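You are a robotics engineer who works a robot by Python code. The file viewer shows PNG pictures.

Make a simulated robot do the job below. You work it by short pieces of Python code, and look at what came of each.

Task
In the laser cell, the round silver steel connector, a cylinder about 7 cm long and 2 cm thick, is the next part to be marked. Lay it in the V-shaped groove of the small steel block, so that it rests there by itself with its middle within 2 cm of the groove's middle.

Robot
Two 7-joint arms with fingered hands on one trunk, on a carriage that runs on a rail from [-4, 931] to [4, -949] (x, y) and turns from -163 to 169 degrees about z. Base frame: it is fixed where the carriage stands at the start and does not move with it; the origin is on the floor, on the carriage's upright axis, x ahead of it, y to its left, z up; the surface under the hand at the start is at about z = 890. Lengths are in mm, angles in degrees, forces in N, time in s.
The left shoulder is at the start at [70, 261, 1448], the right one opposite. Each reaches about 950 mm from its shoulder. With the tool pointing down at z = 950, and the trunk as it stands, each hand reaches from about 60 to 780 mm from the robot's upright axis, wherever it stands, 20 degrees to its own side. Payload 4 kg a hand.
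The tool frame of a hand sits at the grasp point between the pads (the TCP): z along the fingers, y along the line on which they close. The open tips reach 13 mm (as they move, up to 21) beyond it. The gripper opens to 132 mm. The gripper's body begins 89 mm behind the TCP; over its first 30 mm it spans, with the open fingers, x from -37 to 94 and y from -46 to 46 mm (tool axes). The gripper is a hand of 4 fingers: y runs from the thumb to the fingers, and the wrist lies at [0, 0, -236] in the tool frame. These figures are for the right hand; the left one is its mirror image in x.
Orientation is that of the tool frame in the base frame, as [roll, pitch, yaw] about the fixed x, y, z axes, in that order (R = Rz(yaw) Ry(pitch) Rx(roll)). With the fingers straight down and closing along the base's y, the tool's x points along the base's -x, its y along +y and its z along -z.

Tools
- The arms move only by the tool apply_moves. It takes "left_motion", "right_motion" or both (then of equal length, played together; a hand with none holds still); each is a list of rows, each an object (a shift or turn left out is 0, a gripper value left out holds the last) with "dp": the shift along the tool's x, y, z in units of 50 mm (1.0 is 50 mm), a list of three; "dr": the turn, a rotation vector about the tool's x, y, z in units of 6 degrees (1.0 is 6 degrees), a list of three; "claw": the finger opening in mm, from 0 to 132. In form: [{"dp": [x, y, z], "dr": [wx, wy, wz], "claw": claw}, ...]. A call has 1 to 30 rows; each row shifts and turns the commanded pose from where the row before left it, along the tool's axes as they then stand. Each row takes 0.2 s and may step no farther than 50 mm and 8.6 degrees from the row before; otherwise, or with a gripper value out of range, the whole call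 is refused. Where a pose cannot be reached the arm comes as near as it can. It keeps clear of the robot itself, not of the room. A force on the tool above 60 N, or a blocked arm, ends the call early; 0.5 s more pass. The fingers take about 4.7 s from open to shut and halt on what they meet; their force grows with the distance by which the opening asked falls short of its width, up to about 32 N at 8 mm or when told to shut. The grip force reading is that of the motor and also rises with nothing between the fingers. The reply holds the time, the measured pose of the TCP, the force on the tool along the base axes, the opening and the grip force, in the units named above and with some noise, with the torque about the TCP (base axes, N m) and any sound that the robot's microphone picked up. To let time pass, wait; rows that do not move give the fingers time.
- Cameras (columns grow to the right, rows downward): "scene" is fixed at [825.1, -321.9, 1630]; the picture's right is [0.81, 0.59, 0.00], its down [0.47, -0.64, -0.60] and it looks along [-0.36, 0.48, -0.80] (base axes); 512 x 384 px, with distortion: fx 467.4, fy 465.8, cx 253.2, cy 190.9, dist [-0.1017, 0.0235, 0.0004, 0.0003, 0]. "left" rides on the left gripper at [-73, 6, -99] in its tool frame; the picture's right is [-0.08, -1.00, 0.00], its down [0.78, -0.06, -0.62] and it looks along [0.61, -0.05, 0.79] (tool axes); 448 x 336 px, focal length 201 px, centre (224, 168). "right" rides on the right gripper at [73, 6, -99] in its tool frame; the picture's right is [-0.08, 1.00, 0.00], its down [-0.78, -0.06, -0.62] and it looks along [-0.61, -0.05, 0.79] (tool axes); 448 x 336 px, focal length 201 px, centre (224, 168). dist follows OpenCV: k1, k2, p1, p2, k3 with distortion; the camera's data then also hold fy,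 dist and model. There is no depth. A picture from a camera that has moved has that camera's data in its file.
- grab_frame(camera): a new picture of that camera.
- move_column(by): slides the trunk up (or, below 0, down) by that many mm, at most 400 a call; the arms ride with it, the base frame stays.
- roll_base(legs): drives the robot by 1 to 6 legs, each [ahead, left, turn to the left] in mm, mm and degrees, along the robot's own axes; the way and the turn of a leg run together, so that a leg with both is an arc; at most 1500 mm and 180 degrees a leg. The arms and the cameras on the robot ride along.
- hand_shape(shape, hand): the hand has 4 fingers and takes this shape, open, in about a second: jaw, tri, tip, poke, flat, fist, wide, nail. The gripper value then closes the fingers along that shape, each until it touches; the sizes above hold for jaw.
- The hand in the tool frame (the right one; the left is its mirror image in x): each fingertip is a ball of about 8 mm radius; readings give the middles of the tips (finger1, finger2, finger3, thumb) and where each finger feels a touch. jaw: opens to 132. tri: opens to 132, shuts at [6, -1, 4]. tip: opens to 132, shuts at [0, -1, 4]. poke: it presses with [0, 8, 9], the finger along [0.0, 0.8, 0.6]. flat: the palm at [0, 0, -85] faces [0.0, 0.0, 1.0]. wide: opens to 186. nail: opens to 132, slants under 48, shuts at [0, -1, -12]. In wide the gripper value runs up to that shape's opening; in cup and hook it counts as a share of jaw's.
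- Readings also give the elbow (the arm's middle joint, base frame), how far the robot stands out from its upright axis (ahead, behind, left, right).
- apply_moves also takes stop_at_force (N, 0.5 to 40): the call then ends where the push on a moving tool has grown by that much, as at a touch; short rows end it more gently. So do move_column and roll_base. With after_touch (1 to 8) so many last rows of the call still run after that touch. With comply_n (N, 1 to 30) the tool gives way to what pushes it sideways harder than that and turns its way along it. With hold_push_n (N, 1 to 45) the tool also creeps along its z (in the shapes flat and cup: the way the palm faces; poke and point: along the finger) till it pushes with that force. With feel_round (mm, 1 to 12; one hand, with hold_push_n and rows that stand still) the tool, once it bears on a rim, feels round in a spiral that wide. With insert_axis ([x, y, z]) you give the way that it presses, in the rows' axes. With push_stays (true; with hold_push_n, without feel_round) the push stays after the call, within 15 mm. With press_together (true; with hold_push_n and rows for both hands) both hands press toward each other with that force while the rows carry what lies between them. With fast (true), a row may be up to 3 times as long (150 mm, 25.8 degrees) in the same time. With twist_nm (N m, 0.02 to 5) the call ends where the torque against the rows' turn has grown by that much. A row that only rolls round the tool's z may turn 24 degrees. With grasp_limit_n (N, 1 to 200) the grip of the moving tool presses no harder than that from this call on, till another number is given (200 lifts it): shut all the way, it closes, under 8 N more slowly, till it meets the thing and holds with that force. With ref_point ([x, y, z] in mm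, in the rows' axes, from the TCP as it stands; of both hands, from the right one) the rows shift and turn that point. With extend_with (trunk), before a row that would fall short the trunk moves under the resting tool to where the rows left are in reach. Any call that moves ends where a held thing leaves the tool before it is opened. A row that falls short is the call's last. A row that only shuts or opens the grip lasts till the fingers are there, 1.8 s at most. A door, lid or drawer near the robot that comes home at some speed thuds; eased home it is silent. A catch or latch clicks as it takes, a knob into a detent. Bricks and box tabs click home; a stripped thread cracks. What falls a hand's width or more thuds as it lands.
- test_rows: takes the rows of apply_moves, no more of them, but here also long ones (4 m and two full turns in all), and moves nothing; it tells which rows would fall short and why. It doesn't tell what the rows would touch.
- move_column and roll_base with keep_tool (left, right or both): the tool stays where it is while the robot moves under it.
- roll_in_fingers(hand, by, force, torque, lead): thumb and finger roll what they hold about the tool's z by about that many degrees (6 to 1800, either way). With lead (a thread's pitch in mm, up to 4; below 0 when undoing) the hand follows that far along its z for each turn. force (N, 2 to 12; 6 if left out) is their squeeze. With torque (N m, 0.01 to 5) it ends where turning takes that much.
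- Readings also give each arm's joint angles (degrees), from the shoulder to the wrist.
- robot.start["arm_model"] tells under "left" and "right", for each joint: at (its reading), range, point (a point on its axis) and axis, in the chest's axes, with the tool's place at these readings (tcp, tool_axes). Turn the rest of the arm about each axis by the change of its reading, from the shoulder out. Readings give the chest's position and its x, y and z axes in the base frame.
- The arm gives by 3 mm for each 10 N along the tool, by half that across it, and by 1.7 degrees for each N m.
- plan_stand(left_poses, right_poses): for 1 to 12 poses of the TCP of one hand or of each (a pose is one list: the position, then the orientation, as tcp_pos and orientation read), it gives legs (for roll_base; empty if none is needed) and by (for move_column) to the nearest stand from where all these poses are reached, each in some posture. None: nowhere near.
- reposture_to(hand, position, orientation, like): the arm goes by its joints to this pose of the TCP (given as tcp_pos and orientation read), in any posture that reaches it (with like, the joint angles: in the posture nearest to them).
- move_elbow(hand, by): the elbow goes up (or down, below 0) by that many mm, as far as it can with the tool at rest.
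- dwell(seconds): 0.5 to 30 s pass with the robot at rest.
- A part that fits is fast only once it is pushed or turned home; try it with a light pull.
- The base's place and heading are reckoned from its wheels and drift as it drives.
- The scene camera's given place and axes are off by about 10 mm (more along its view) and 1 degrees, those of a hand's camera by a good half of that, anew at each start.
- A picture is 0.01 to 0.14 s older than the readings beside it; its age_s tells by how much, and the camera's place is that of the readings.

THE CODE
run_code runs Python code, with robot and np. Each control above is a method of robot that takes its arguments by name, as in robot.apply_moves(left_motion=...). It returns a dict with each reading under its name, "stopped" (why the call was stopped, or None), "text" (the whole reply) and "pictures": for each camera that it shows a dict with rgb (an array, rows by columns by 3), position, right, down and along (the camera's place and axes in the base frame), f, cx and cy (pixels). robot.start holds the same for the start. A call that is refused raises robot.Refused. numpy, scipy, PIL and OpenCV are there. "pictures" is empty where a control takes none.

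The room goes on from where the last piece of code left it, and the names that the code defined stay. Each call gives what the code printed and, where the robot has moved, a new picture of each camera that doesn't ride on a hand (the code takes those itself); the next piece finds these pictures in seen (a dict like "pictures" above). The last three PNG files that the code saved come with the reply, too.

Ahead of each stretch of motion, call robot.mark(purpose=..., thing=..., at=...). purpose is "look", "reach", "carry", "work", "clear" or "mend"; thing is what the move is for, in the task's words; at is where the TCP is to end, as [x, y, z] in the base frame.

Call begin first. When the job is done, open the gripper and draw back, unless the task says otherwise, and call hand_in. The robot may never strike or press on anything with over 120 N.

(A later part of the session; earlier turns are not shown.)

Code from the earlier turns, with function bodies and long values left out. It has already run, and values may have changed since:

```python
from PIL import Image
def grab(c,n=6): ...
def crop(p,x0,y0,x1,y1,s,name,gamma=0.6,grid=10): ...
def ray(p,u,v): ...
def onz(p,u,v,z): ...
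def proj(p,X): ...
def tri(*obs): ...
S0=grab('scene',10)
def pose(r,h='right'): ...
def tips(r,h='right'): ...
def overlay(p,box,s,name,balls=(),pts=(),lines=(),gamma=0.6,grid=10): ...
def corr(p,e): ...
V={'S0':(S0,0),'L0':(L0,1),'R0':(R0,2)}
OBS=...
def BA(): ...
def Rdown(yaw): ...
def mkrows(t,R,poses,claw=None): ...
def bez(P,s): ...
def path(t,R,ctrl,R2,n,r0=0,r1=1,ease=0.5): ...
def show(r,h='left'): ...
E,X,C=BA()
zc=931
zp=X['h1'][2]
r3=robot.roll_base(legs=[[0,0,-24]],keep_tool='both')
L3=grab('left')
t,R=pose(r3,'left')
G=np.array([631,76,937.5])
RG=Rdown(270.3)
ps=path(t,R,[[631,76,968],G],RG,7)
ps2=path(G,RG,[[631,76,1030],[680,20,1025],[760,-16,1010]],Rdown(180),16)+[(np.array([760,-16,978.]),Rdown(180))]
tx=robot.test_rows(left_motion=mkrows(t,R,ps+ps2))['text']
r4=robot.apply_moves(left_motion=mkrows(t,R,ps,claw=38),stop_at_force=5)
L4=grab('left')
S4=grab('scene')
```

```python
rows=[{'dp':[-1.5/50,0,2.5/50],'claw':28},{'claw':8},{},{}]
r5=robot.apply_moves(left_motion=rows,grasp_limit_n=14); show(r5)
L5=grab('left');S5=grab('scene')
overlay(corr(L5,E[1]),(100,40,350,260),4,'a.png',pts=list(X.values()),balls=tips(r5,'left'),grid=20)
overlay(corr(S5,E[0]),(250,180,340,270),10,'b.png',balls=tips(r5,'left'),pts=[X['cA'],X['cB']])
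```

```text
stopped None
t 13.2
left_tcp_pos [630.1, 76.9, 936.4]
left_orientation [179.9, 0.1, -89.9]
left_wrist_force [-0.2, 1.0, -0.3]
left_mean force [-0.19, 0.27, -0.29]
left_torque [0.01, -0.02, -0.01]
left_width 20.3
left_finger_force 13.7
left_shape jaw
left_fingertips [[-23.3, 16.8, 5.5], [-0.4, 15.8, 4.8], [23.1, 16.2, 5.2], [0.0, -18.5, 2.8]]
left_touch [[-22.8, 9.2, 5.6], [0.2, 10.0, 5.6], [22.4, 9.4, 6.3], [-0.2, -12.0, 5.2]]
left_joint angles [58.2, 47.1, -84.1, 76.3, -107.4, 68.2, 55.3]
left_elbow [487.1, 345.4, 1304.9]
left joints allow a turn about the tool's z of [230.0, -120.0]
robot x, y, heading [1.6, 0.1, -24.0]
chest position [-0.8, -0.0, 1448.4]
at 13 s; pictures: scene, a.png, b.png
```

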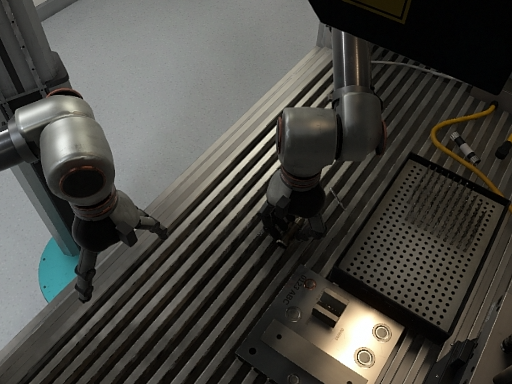

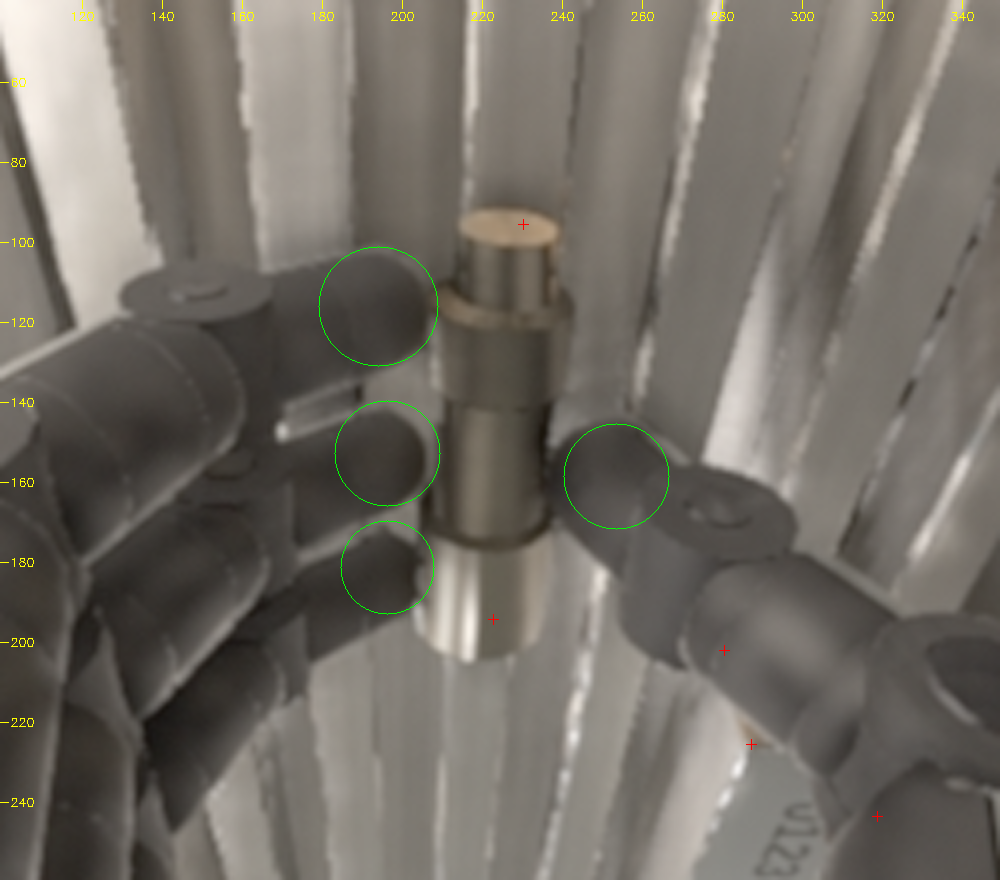

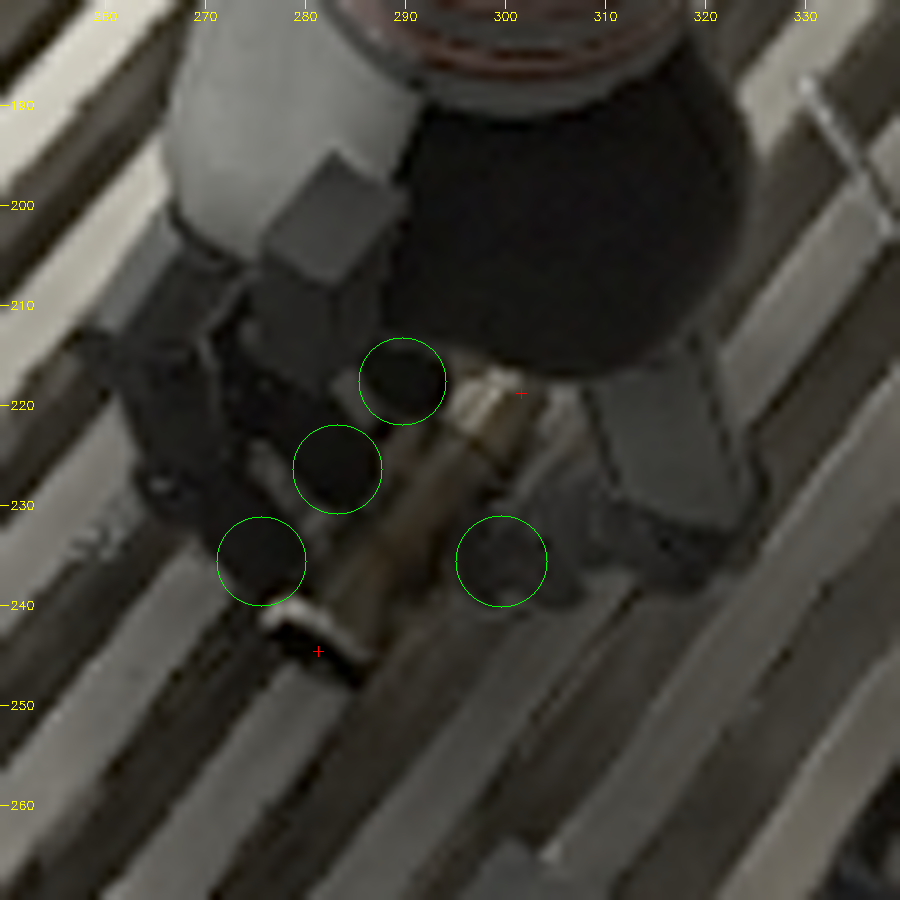

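```python
robot.mark(purpose='carry',thing='steel connector',at=[760,-16,979])
t,R=pose(r5,'left')
ps=path(t,R,[[630,77,1030],[675,5,1022],[760,-16,1006]],Rdown(180.5),18,r0=0.1,ease=0.7)
rows=mkrows(t,R,ps)
print(max(np.linalg.norm(r['dr'])*6 for r in rows))
r6=robot.apply_moves(left_motion=rows); show(r6)
L6=grab('left');S6=grab('scene')
zt=967
BT=[onz(C['S0'],u,v,zt) for u,v in [(312.7,307.3),(335.5,321.5),(348.7,300),(326.3,286.8)]]
BG=[onz(C['S0'],u,v,zt) for u,v in [(316,302.7),(338.7,316.8),(346,305),(323.7,291.2)]]
overlay(corr(L6,E[1]),(0,0,448,336),3,'a.png',pts=list(X.values())+BT+BG,grid=20)
crop(L6,160,70,290,220,7,'b.png')
overlay(corr(S6,E[0]),(285,250,375,345),10,'c.png',balls=tips(r6,'left'))
```

```text
7.4427824193787515
stopped None
t 17.2
left_tcp_pos [760.1, -16.1, 1004.0]
left_orientation [-179.6, 0.1, -179.2]
left_wrist_force [-0.1, 0.1, -0.4]
left_torque [-0.01, -0.05, -0.01]
left_width 19.8
left_finger_force 14.2
left_shape jaw
left_fingertips [[-23.3, 16.8, 5.5], [-0.4, 15.8, 4.8], [23.1, 16.2, 5.2], [0.0, -18.5, 2.8]]
left_touch [[-23.3, 10.0, 6.4], [-0.7, 10.5, 6.1], [22.7, 10.0, 5.7], [0.8, -12.0, 5.0]]
left_joint angles [70.0, 25.9, -83.2, 38.6, -99.5, 74.4, -52.7]
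left_elbow [525.1, 204.0, 1334.6]
left joints allow a turn about the tool's z of [120.0, -220.0]
robot x, y, heading [1.6, 0.1, -24.0]
chest position [-0.6, 0.1, 1448.4]
at 17 s; pictures: scene, a.png, b.png, c.png
```

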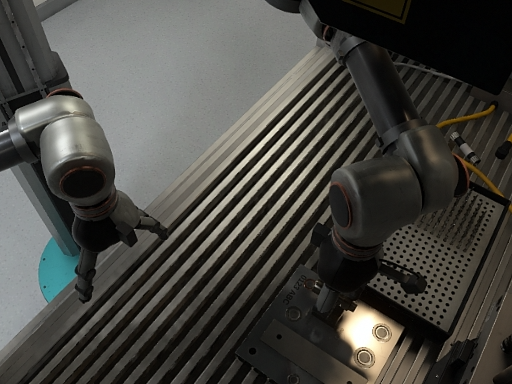

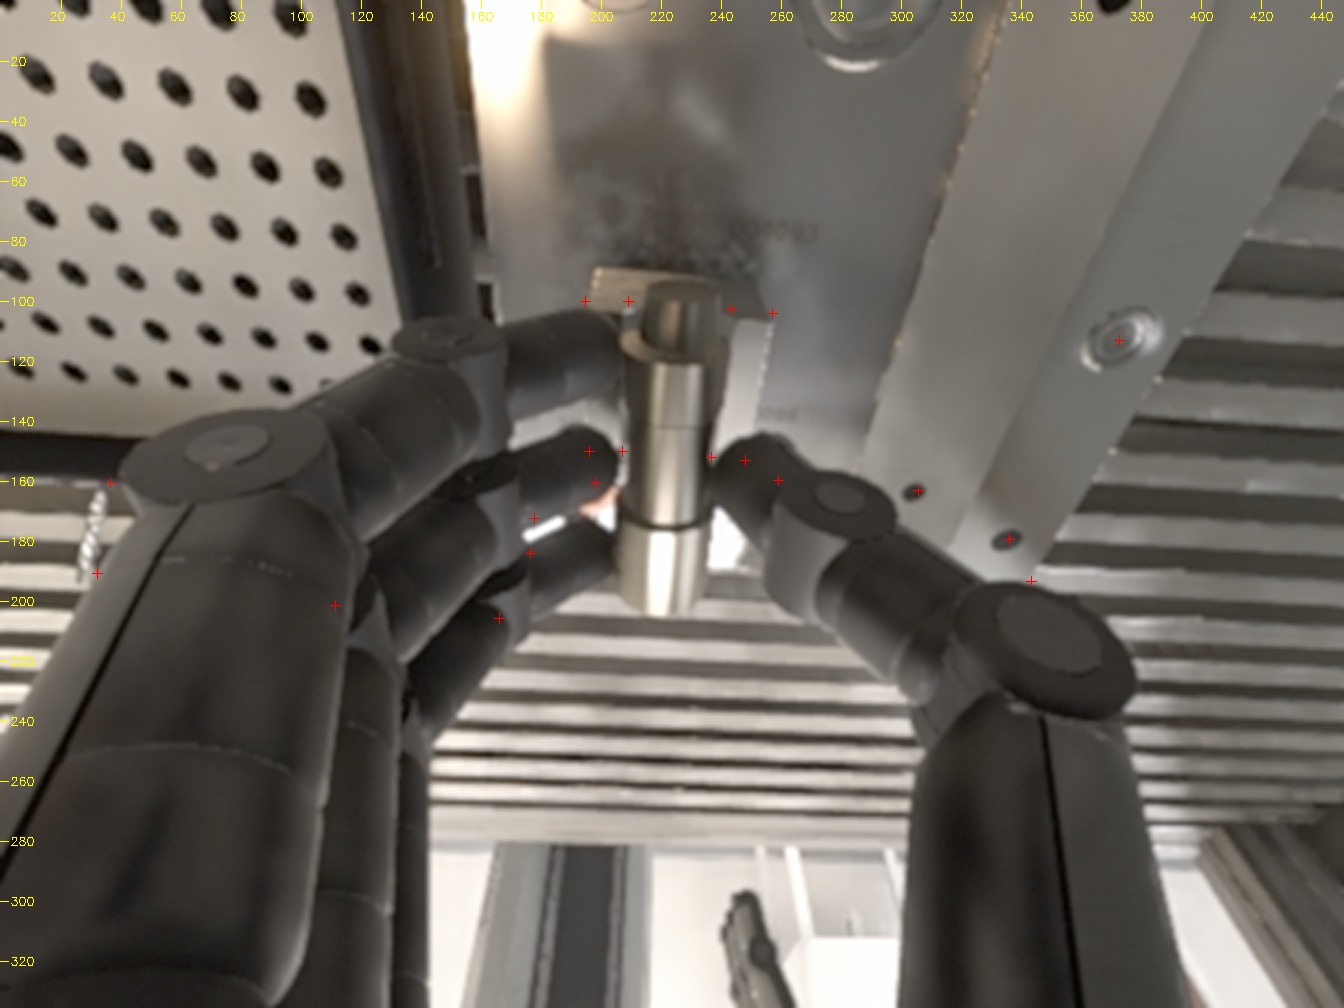

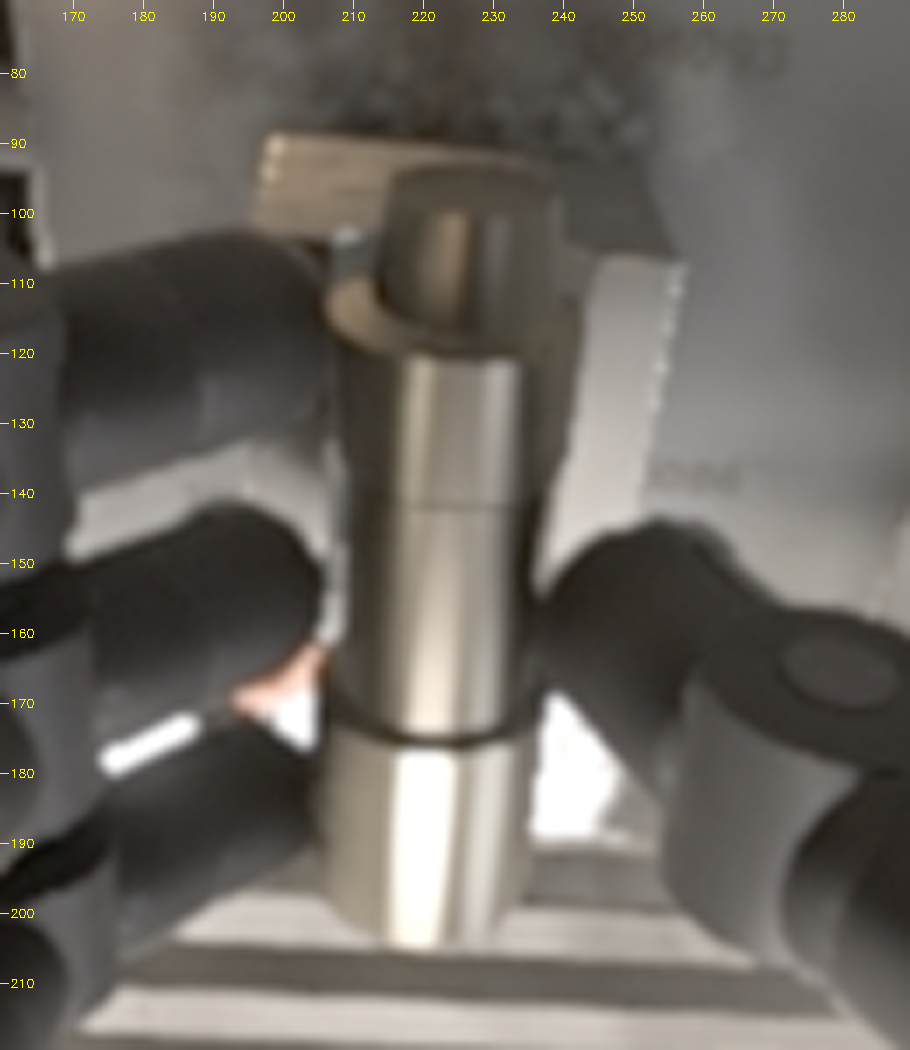

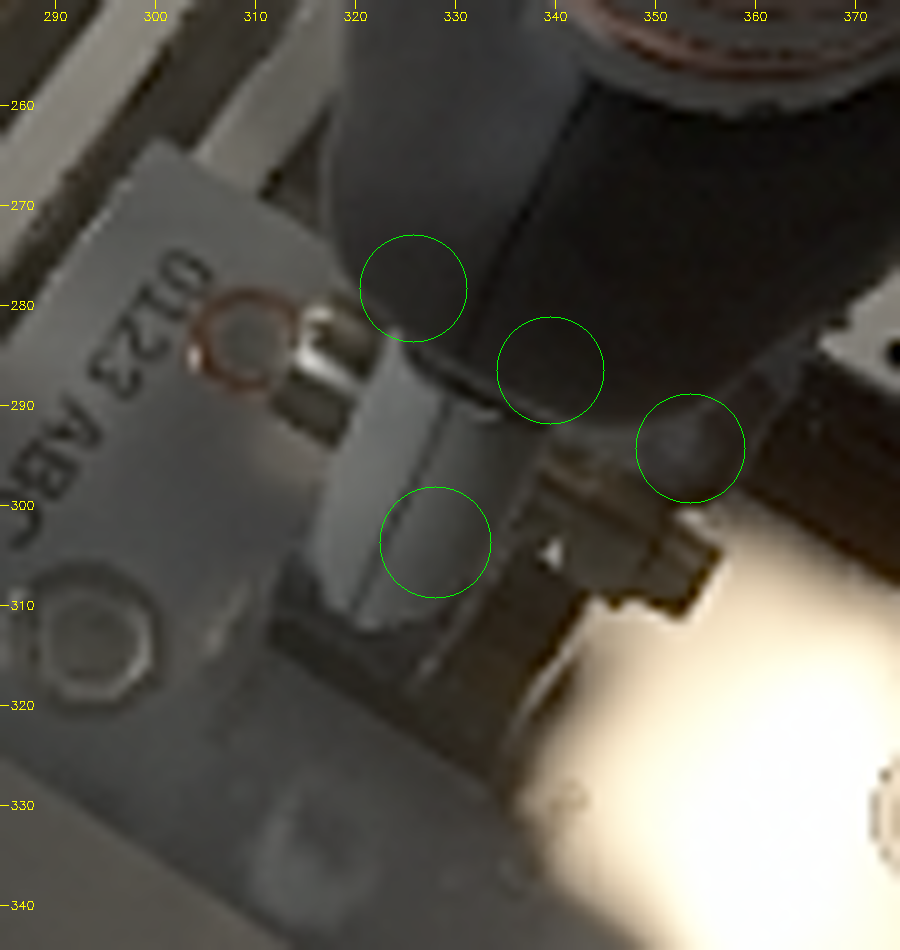

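```python
V['L6']=(L6,1)
for n,uv in dict(h1=(335,179.6),h2=(304,163.7),screw=(372.7,112.5)).items(): OBS[n].append(('L6',)+uv)
OBS['b1']=[('S0',335.5,321.5),('L6',257.5,107)]
OBS['b2']=[('S0',348.7,300),('L6',194.8,102)]
OBS['g1']=[('S0',338.7,316.8),('L6',244,106)]
OBS['g2']=[('S0',346,305),('L6',207.3,103)]
OBS['bb']=[('S0',332.8,327.6),('L6',251.3,93.5)]
OBS['hB']=[('S0',354.5,307.7),('L6',226.5,97)]
OBS['hA']=[('S0',314.3,284),('L6',220.3,196.5)]
E,X,C=BA()
for uv in [(257.5,107),(251,141),(244,106),(207.3,103),(194.8,102)]: print(onz(C['L6'],*uv,968).round(1))
for uv in [(226.5,97),(220.3,196.5)]: print(onz(C['L6'],*uv,998).round(1))
```

```text
cost 12.998101906146921 148
[[ 4.06 -5.16  4.18 -0.42  0.71  0.15]
 [ 1.22  0.79  7.48 -0.18 -0.29  0.04]
 [-1.24  2.88 -2.3  -0.31 -0.09  0.17]]
washer [712.    5.4 942.7] [0.9 0.9 1.4] [0.2, 0.5, 0.6]
pc1 [680.3  27.7 943.6] [0.8 0.9 1.4] [0.5, 0.2, 0.4]
cA [632.5  44.7 932.7] [0.7 1.  1.5] [0.3, 1.2, 0.4]
cB [631.5 111.9 929.5] [0.7 0.8 1.9] [0.2, 0.6, 0.2]
dA [634.8 207.4 922.9] [1.7 1.1 3.6] [0.9, 0.6]
dB [683.6 179.4 923.9] [1.2 1.  2.8] [0.5, 0.3]
h1 [ 701.  -136.7  943.7] [1.  0.9 1.4] [0.2, 0.1, 0.3, 0.1]
h2 [720.7 -96.4 946.8] [0.9 0.8 1.4] [0.2, 0.1, 0.1, 0.2]
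pc2 [ 682.1 -153.4  943.7] [1.2 1.1 1.4] [0.1, 0.2, 0.3]
screw [ 773.2 -136.1  943.6] [1.  1.1 1.5] [1.0, 0.2, 0.3, 0.3]
h3 [840.9 -94.9 946.4] [1.4 1.3 2.2] [0.1, 0.1]
ring2 [840.7 -48.  942.9] [1.4 1.4 2.2] [0.2, 0.3]
ring1 [718.3 -52.6 943.2] [1.  1.  1.4] [0.1, 0.1, 0.0]
pcb [679.1  30.2 923.4] [0.9 1.8 2.5] [0.1, 0.1]
b1 [780.2 -37.  971.4] [1.  0.8 2.1] [0.1, 0.1]
b2 [779.8   3.6 971.5] [1.2 0.7 2.9] [0.3, 0.1]
g1 [780.3 -28.1 972. ] [1.1 0.8 2.3] [0.2, 0.1]
g2 [779.6  -4.5 970.3] [1.1 0.7 2.7] [0.4, 0.2]
bb [779.8 -36.1 943.5] [1.  0.8 2.4] [0.2, 0.1]
hB [794.2 -15.1 999.3] [1.1 0.8 2.4] [0.1, 0.0]
hA [ 727.3  -17.4 1002.2] [1.3 0.7 1.8] [0.6, 0.2]
[778.8 -37.7 968. ]
[752.7 -37.9 968. ]
[778.7 -28.7 968. ]
[778.6  -4.3 968. ]
[778.6   3.9 968. ]
[793.7 -15.2 998. ]
[722.8 -17.6 998. ]
at 17 s; pictures: none, as the robot has not moved
```

```python
t,R=pose(r6,'left')
RP=Rdown(179.4)
ps=path(t,R,[[760.2,-15.9,989]],RP,4,ease=0)+[(np.array([760.2,-15.9,z]),RP) for z in np.arange(987.5,977,-1.25)]
r7=robot.apply_moves(left_motion=mkrows(t,R,ps),stop_at_force=2.5); show(r7)
L7=grab('left');S7=grab('scene')
overlay(corr(L7,E[1]),(150,40,300,220),6,'a.png',pts=[X[k] for k in('b1','b2','g1','g2')])
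overlay(corr(S7,E[0]),(285,250,375,345),10,'c.png',balls=tips(r7,'left'))
```

```text
stopped stopped in row 12 (left hand): the force on the tool changed by as much as was asked; the commanded pose now lies on the row's line, as far along as the tool got
t 20.1
left_tcp_pos [762.0, -15.8, 984.0]
left_orientation [-180.0, -0.1, 179.7]
left_wrist_force [0.2, -0.2, 0.3]
left_torque [-0.01, -0.05, 0.0]
left_width 19.8
left_finger_force 14.0
left_shape jaw
left_fingertips [[-23.3, 16.8, 5.5], [-0.4, 15.8, 4.8], [23.1, 16.2, 5.2], [0.0, -18.5, 2.8]]
left_touch [[-21.3, 10.6, 7.5], [-0.2, 10.5, 6.7], [23.0, 9.8, 6.1], [0.5, -11.7, 4.8]]
left_joint angles [68.7, 24.0, -83.2, 34.4, -99.5, 72.9, -56.0]
left_elbow [520.5, 191.5, 1322.5]
left joints allow a turn about the tool's z of [110.0, -230.0]
robot x, y, heading [1.6, 0.1, -24.0]
chest position [-0.9, -0.0, 1448.3]
at 20 s; pictures: scene, a.png, c.png
```

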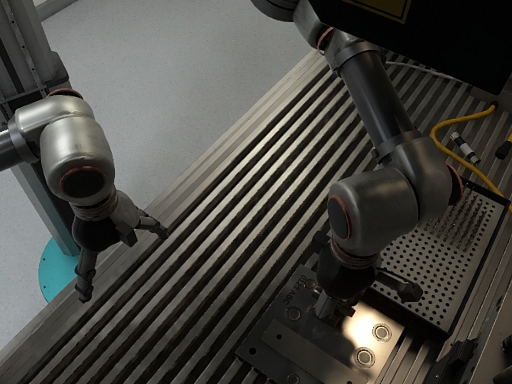

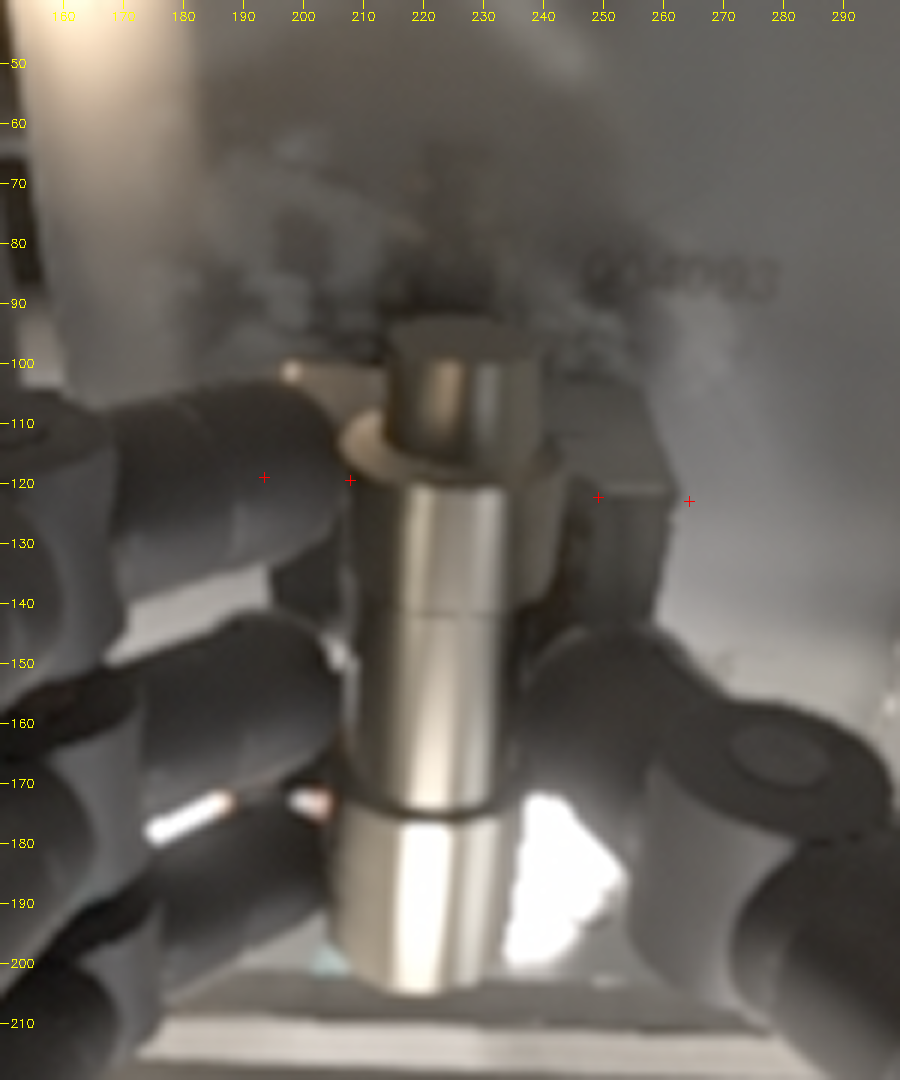

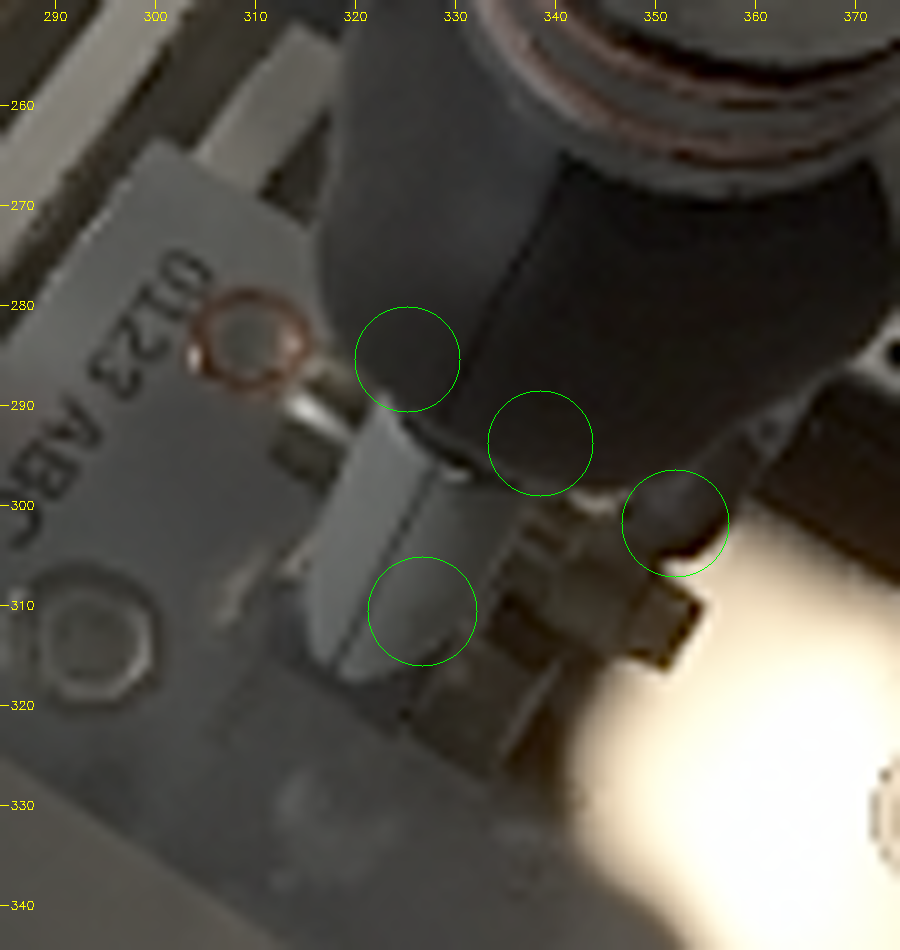

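```python
robot.mark(purpose='clear',thing='steel connector',at=[640,110,1040])
rows=[{'claw':21},{'claw':24.5},{'claw':29,'dp':[0,0,-0.01]},{'claw':35,'dp':[0,0,-0.03]},{'claw':42,'dp':[0,0,-0.08]}]
r8=robot.apply_moves(left_motion=rows); show(r8); print(r8['text'][-300:])
L8=grab('left');S8=grab('scene')
overlay(corr(L8,E[1]),(150,40,300,220),6,'a.png',pts=[X[k] for k in('b1','b2','g1','g2')])
overlay(corr(S8,E[0]),(285,250,375,345),10,'c.png')
```

```text
stopped None
t 22.0
left_tcp_pos [761.3, -14.5, 991.1]
left_orientation [-180.0, -0.1, 179.7]
left_wrist_force [0.4, 0.0, -0.1]
left_torque [-0.01, 0.02, 0.0]
left_width 42.9
left_finger_force 0.1
left_shape jaw
left_fingertips [[-23.8, 29.5, 5.4], [-0.2, 29.1, 4.7], [23.7, 29.5, 4.9], [-0.9, -30.1, 3.3]]
left_joint angles [69.1, 24.3, -83.2, 35.0, -99.4, 73.4, -55.7]
left_elbow [521.3, 192.0, 1328.2]
left joints allow a turn about the tool's z of [110.0, -230.0]
robot x, y, heading [1.6, 0.1, -24.0]
chest position [-0.8, -0.0, 1448.4]
a turn about the tool's z of: [110.0, -230.0]
trunk travel left (down, up): [-926.0, 14.0]
robot x, y, heading: [1.6, 0.1, -24.0]
stands out: [797.0, 576.0, 1092.0, 1108.0]
chest position: [-0.8, -0.0, 1448.4]
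chest axes: [[0.9152, -0.403, 0.0], [0.403, 0.9152, 0.0], [0.0, 0.0, 1.0]]
stops so far: 1
at 22 s; pictures: scene, a.png, c.png
```

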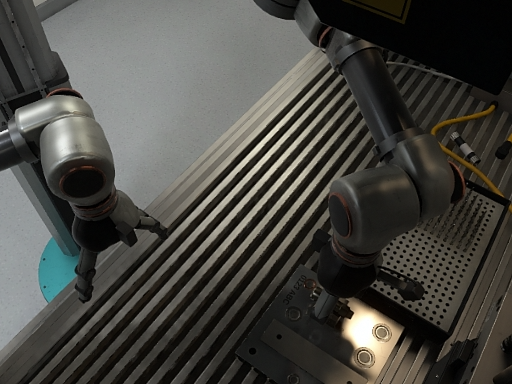

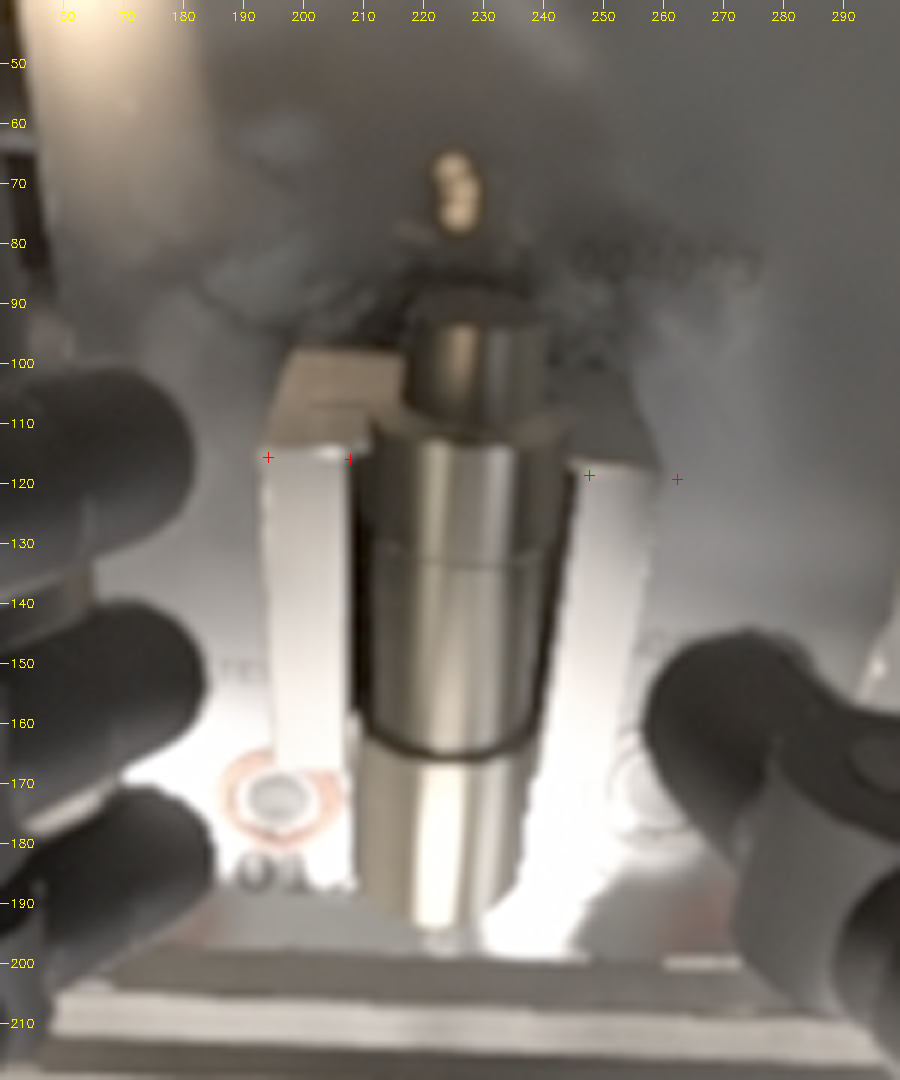

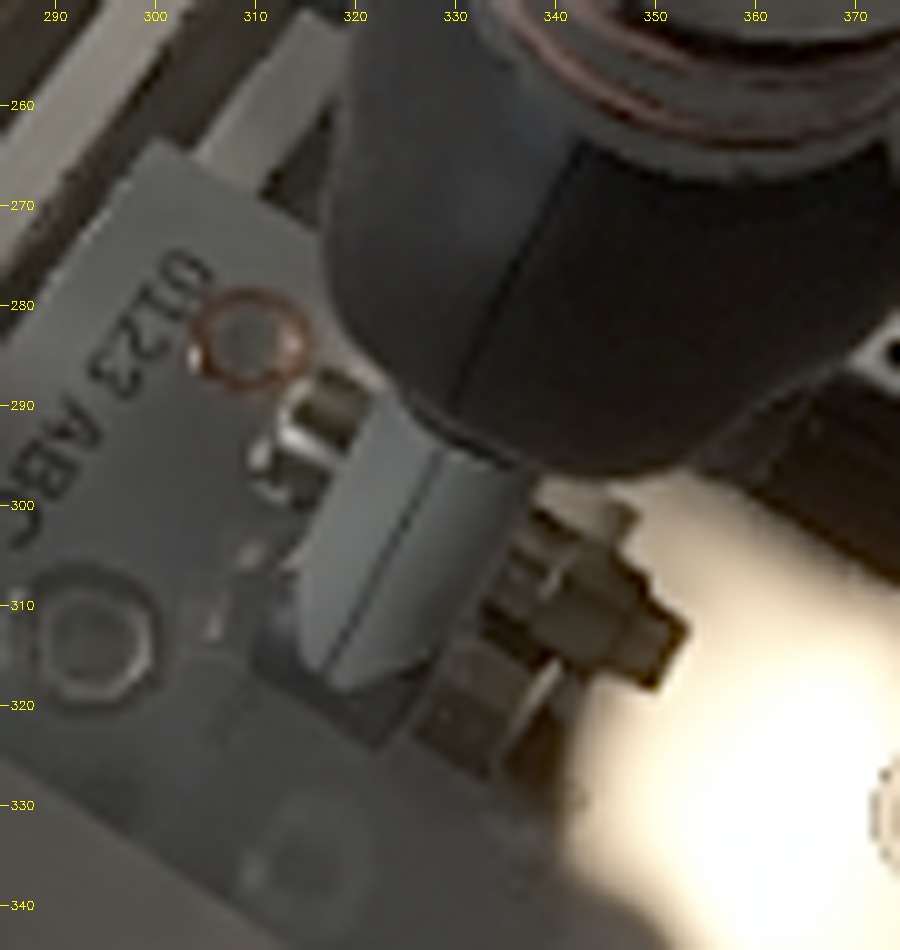

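```python
robot.mark(purpose='clear',thing='steel connector',at=[610,90,1025])
t,R=pose(r8,'left')
ps=path(t,R,[[761,-14.5,1040],[700,10,1030],[610,90,1025]],R,11,ease=0.7)
r9=robot.apply_moves(left_motion=mkrows(t,R,ps,claw=np.linspace(46,96,11))); show(r9)
S9=grab('scene',10)
crop(S9,285,265,375,345,12,'a.png')
d=np.abs(S9['rgb']-S0['rgb']).mean(2)
Image.fromarray(np.hstack([crop(S0,220,100,512,384,3,None,grid=0),crop(S9,220,100,512,384,3,None,grid=0)])).save('b.png')
```

```text
stopped None
t 24.6
left_tcp_pos [611.2, 88.7, 1024.8]
left_orientation [-179.9, -0.1, 179.7]
left_wrist_force [0.7, 0.0, 0.3]
left_torque [-0.02, -0.02, 0.0]
left_width 90.9
left_finger_force 0.1
left_shape jaw
left_fingertips [[-23.5, 55.3, 5.9], [-0.7, 54.9, 5.1], [23.4, 55.1, 5.0], [-0.3, -57.4, 3.0]]
left_joint angles [66.5, 54.7, -86.0, 90.7, -104.0, 75.0, -29.3]
left_elbow [486.8, 381.9, 1354.5]
left joints allow a turn about the tool's z of [140.0, -200.0]
robot x, y, heading [1.6, 0.1, -24.0]
chest position [-0.8, 0.3, 1448.4]
at 25 s; pictures: scene, a.png, b.png
```

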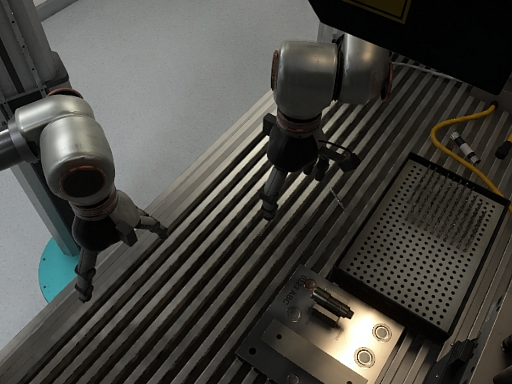

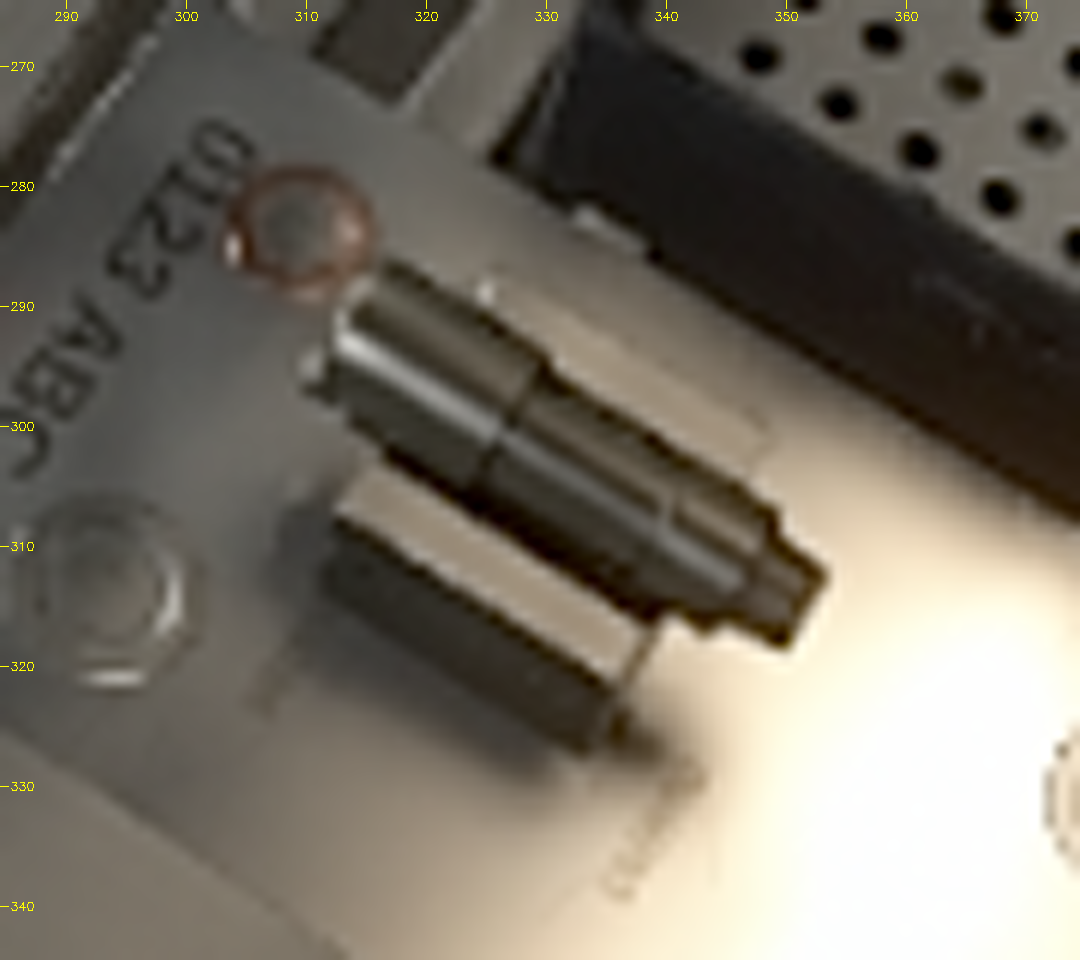

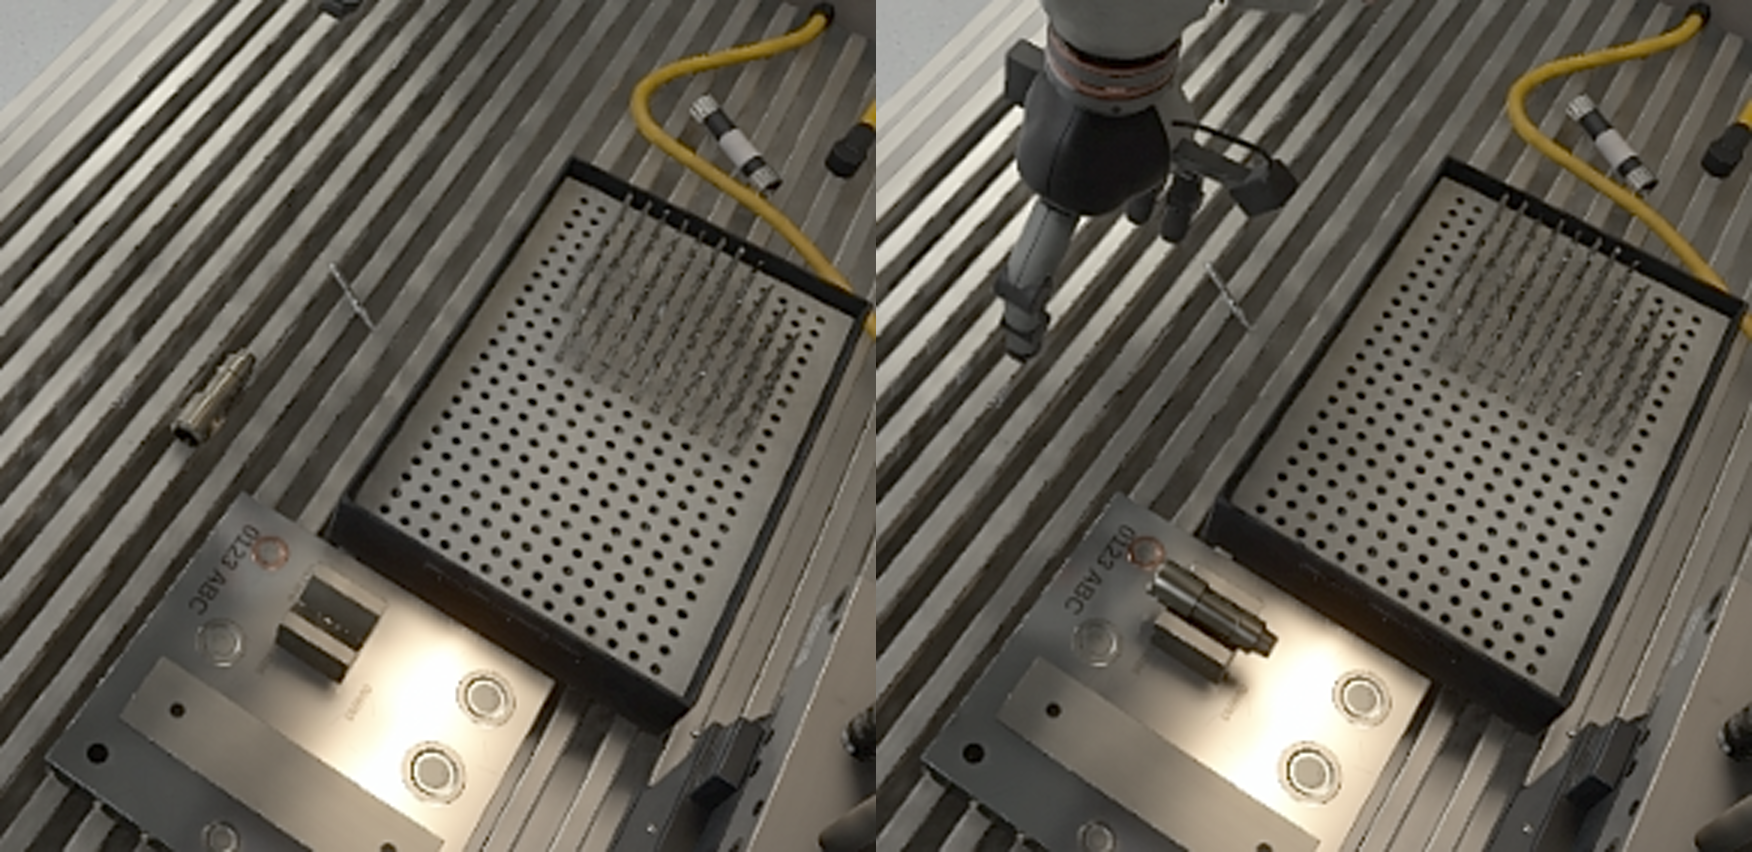

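```python
cs=corr(S9,E[0])
A,B=onz(cs,313.5,291.5,974),onz(cs,351.7,315.5,974)
M=np.mean([onz(cs,u,v,971) for u,v in [(312.7,307.3),(335.5,321.5),(348.7,300),(326.3,286.8)]],0)
print(A.round(1),B.round(1),((A+B)/2).round(1),M.round(1),np.linalg.norm(((A+B)/2-M)[:2]))
```

```text
[729.1 -16.4 974. ] [795.4 -16.3 974. ] [762.2 -16.3 974. ] [760.4 -16.8 971. ] 1.9456375390387257
at 25 s; pictures: none, as the robot has not moved
```

Request:
hand_in()

```text
Handed in.
```

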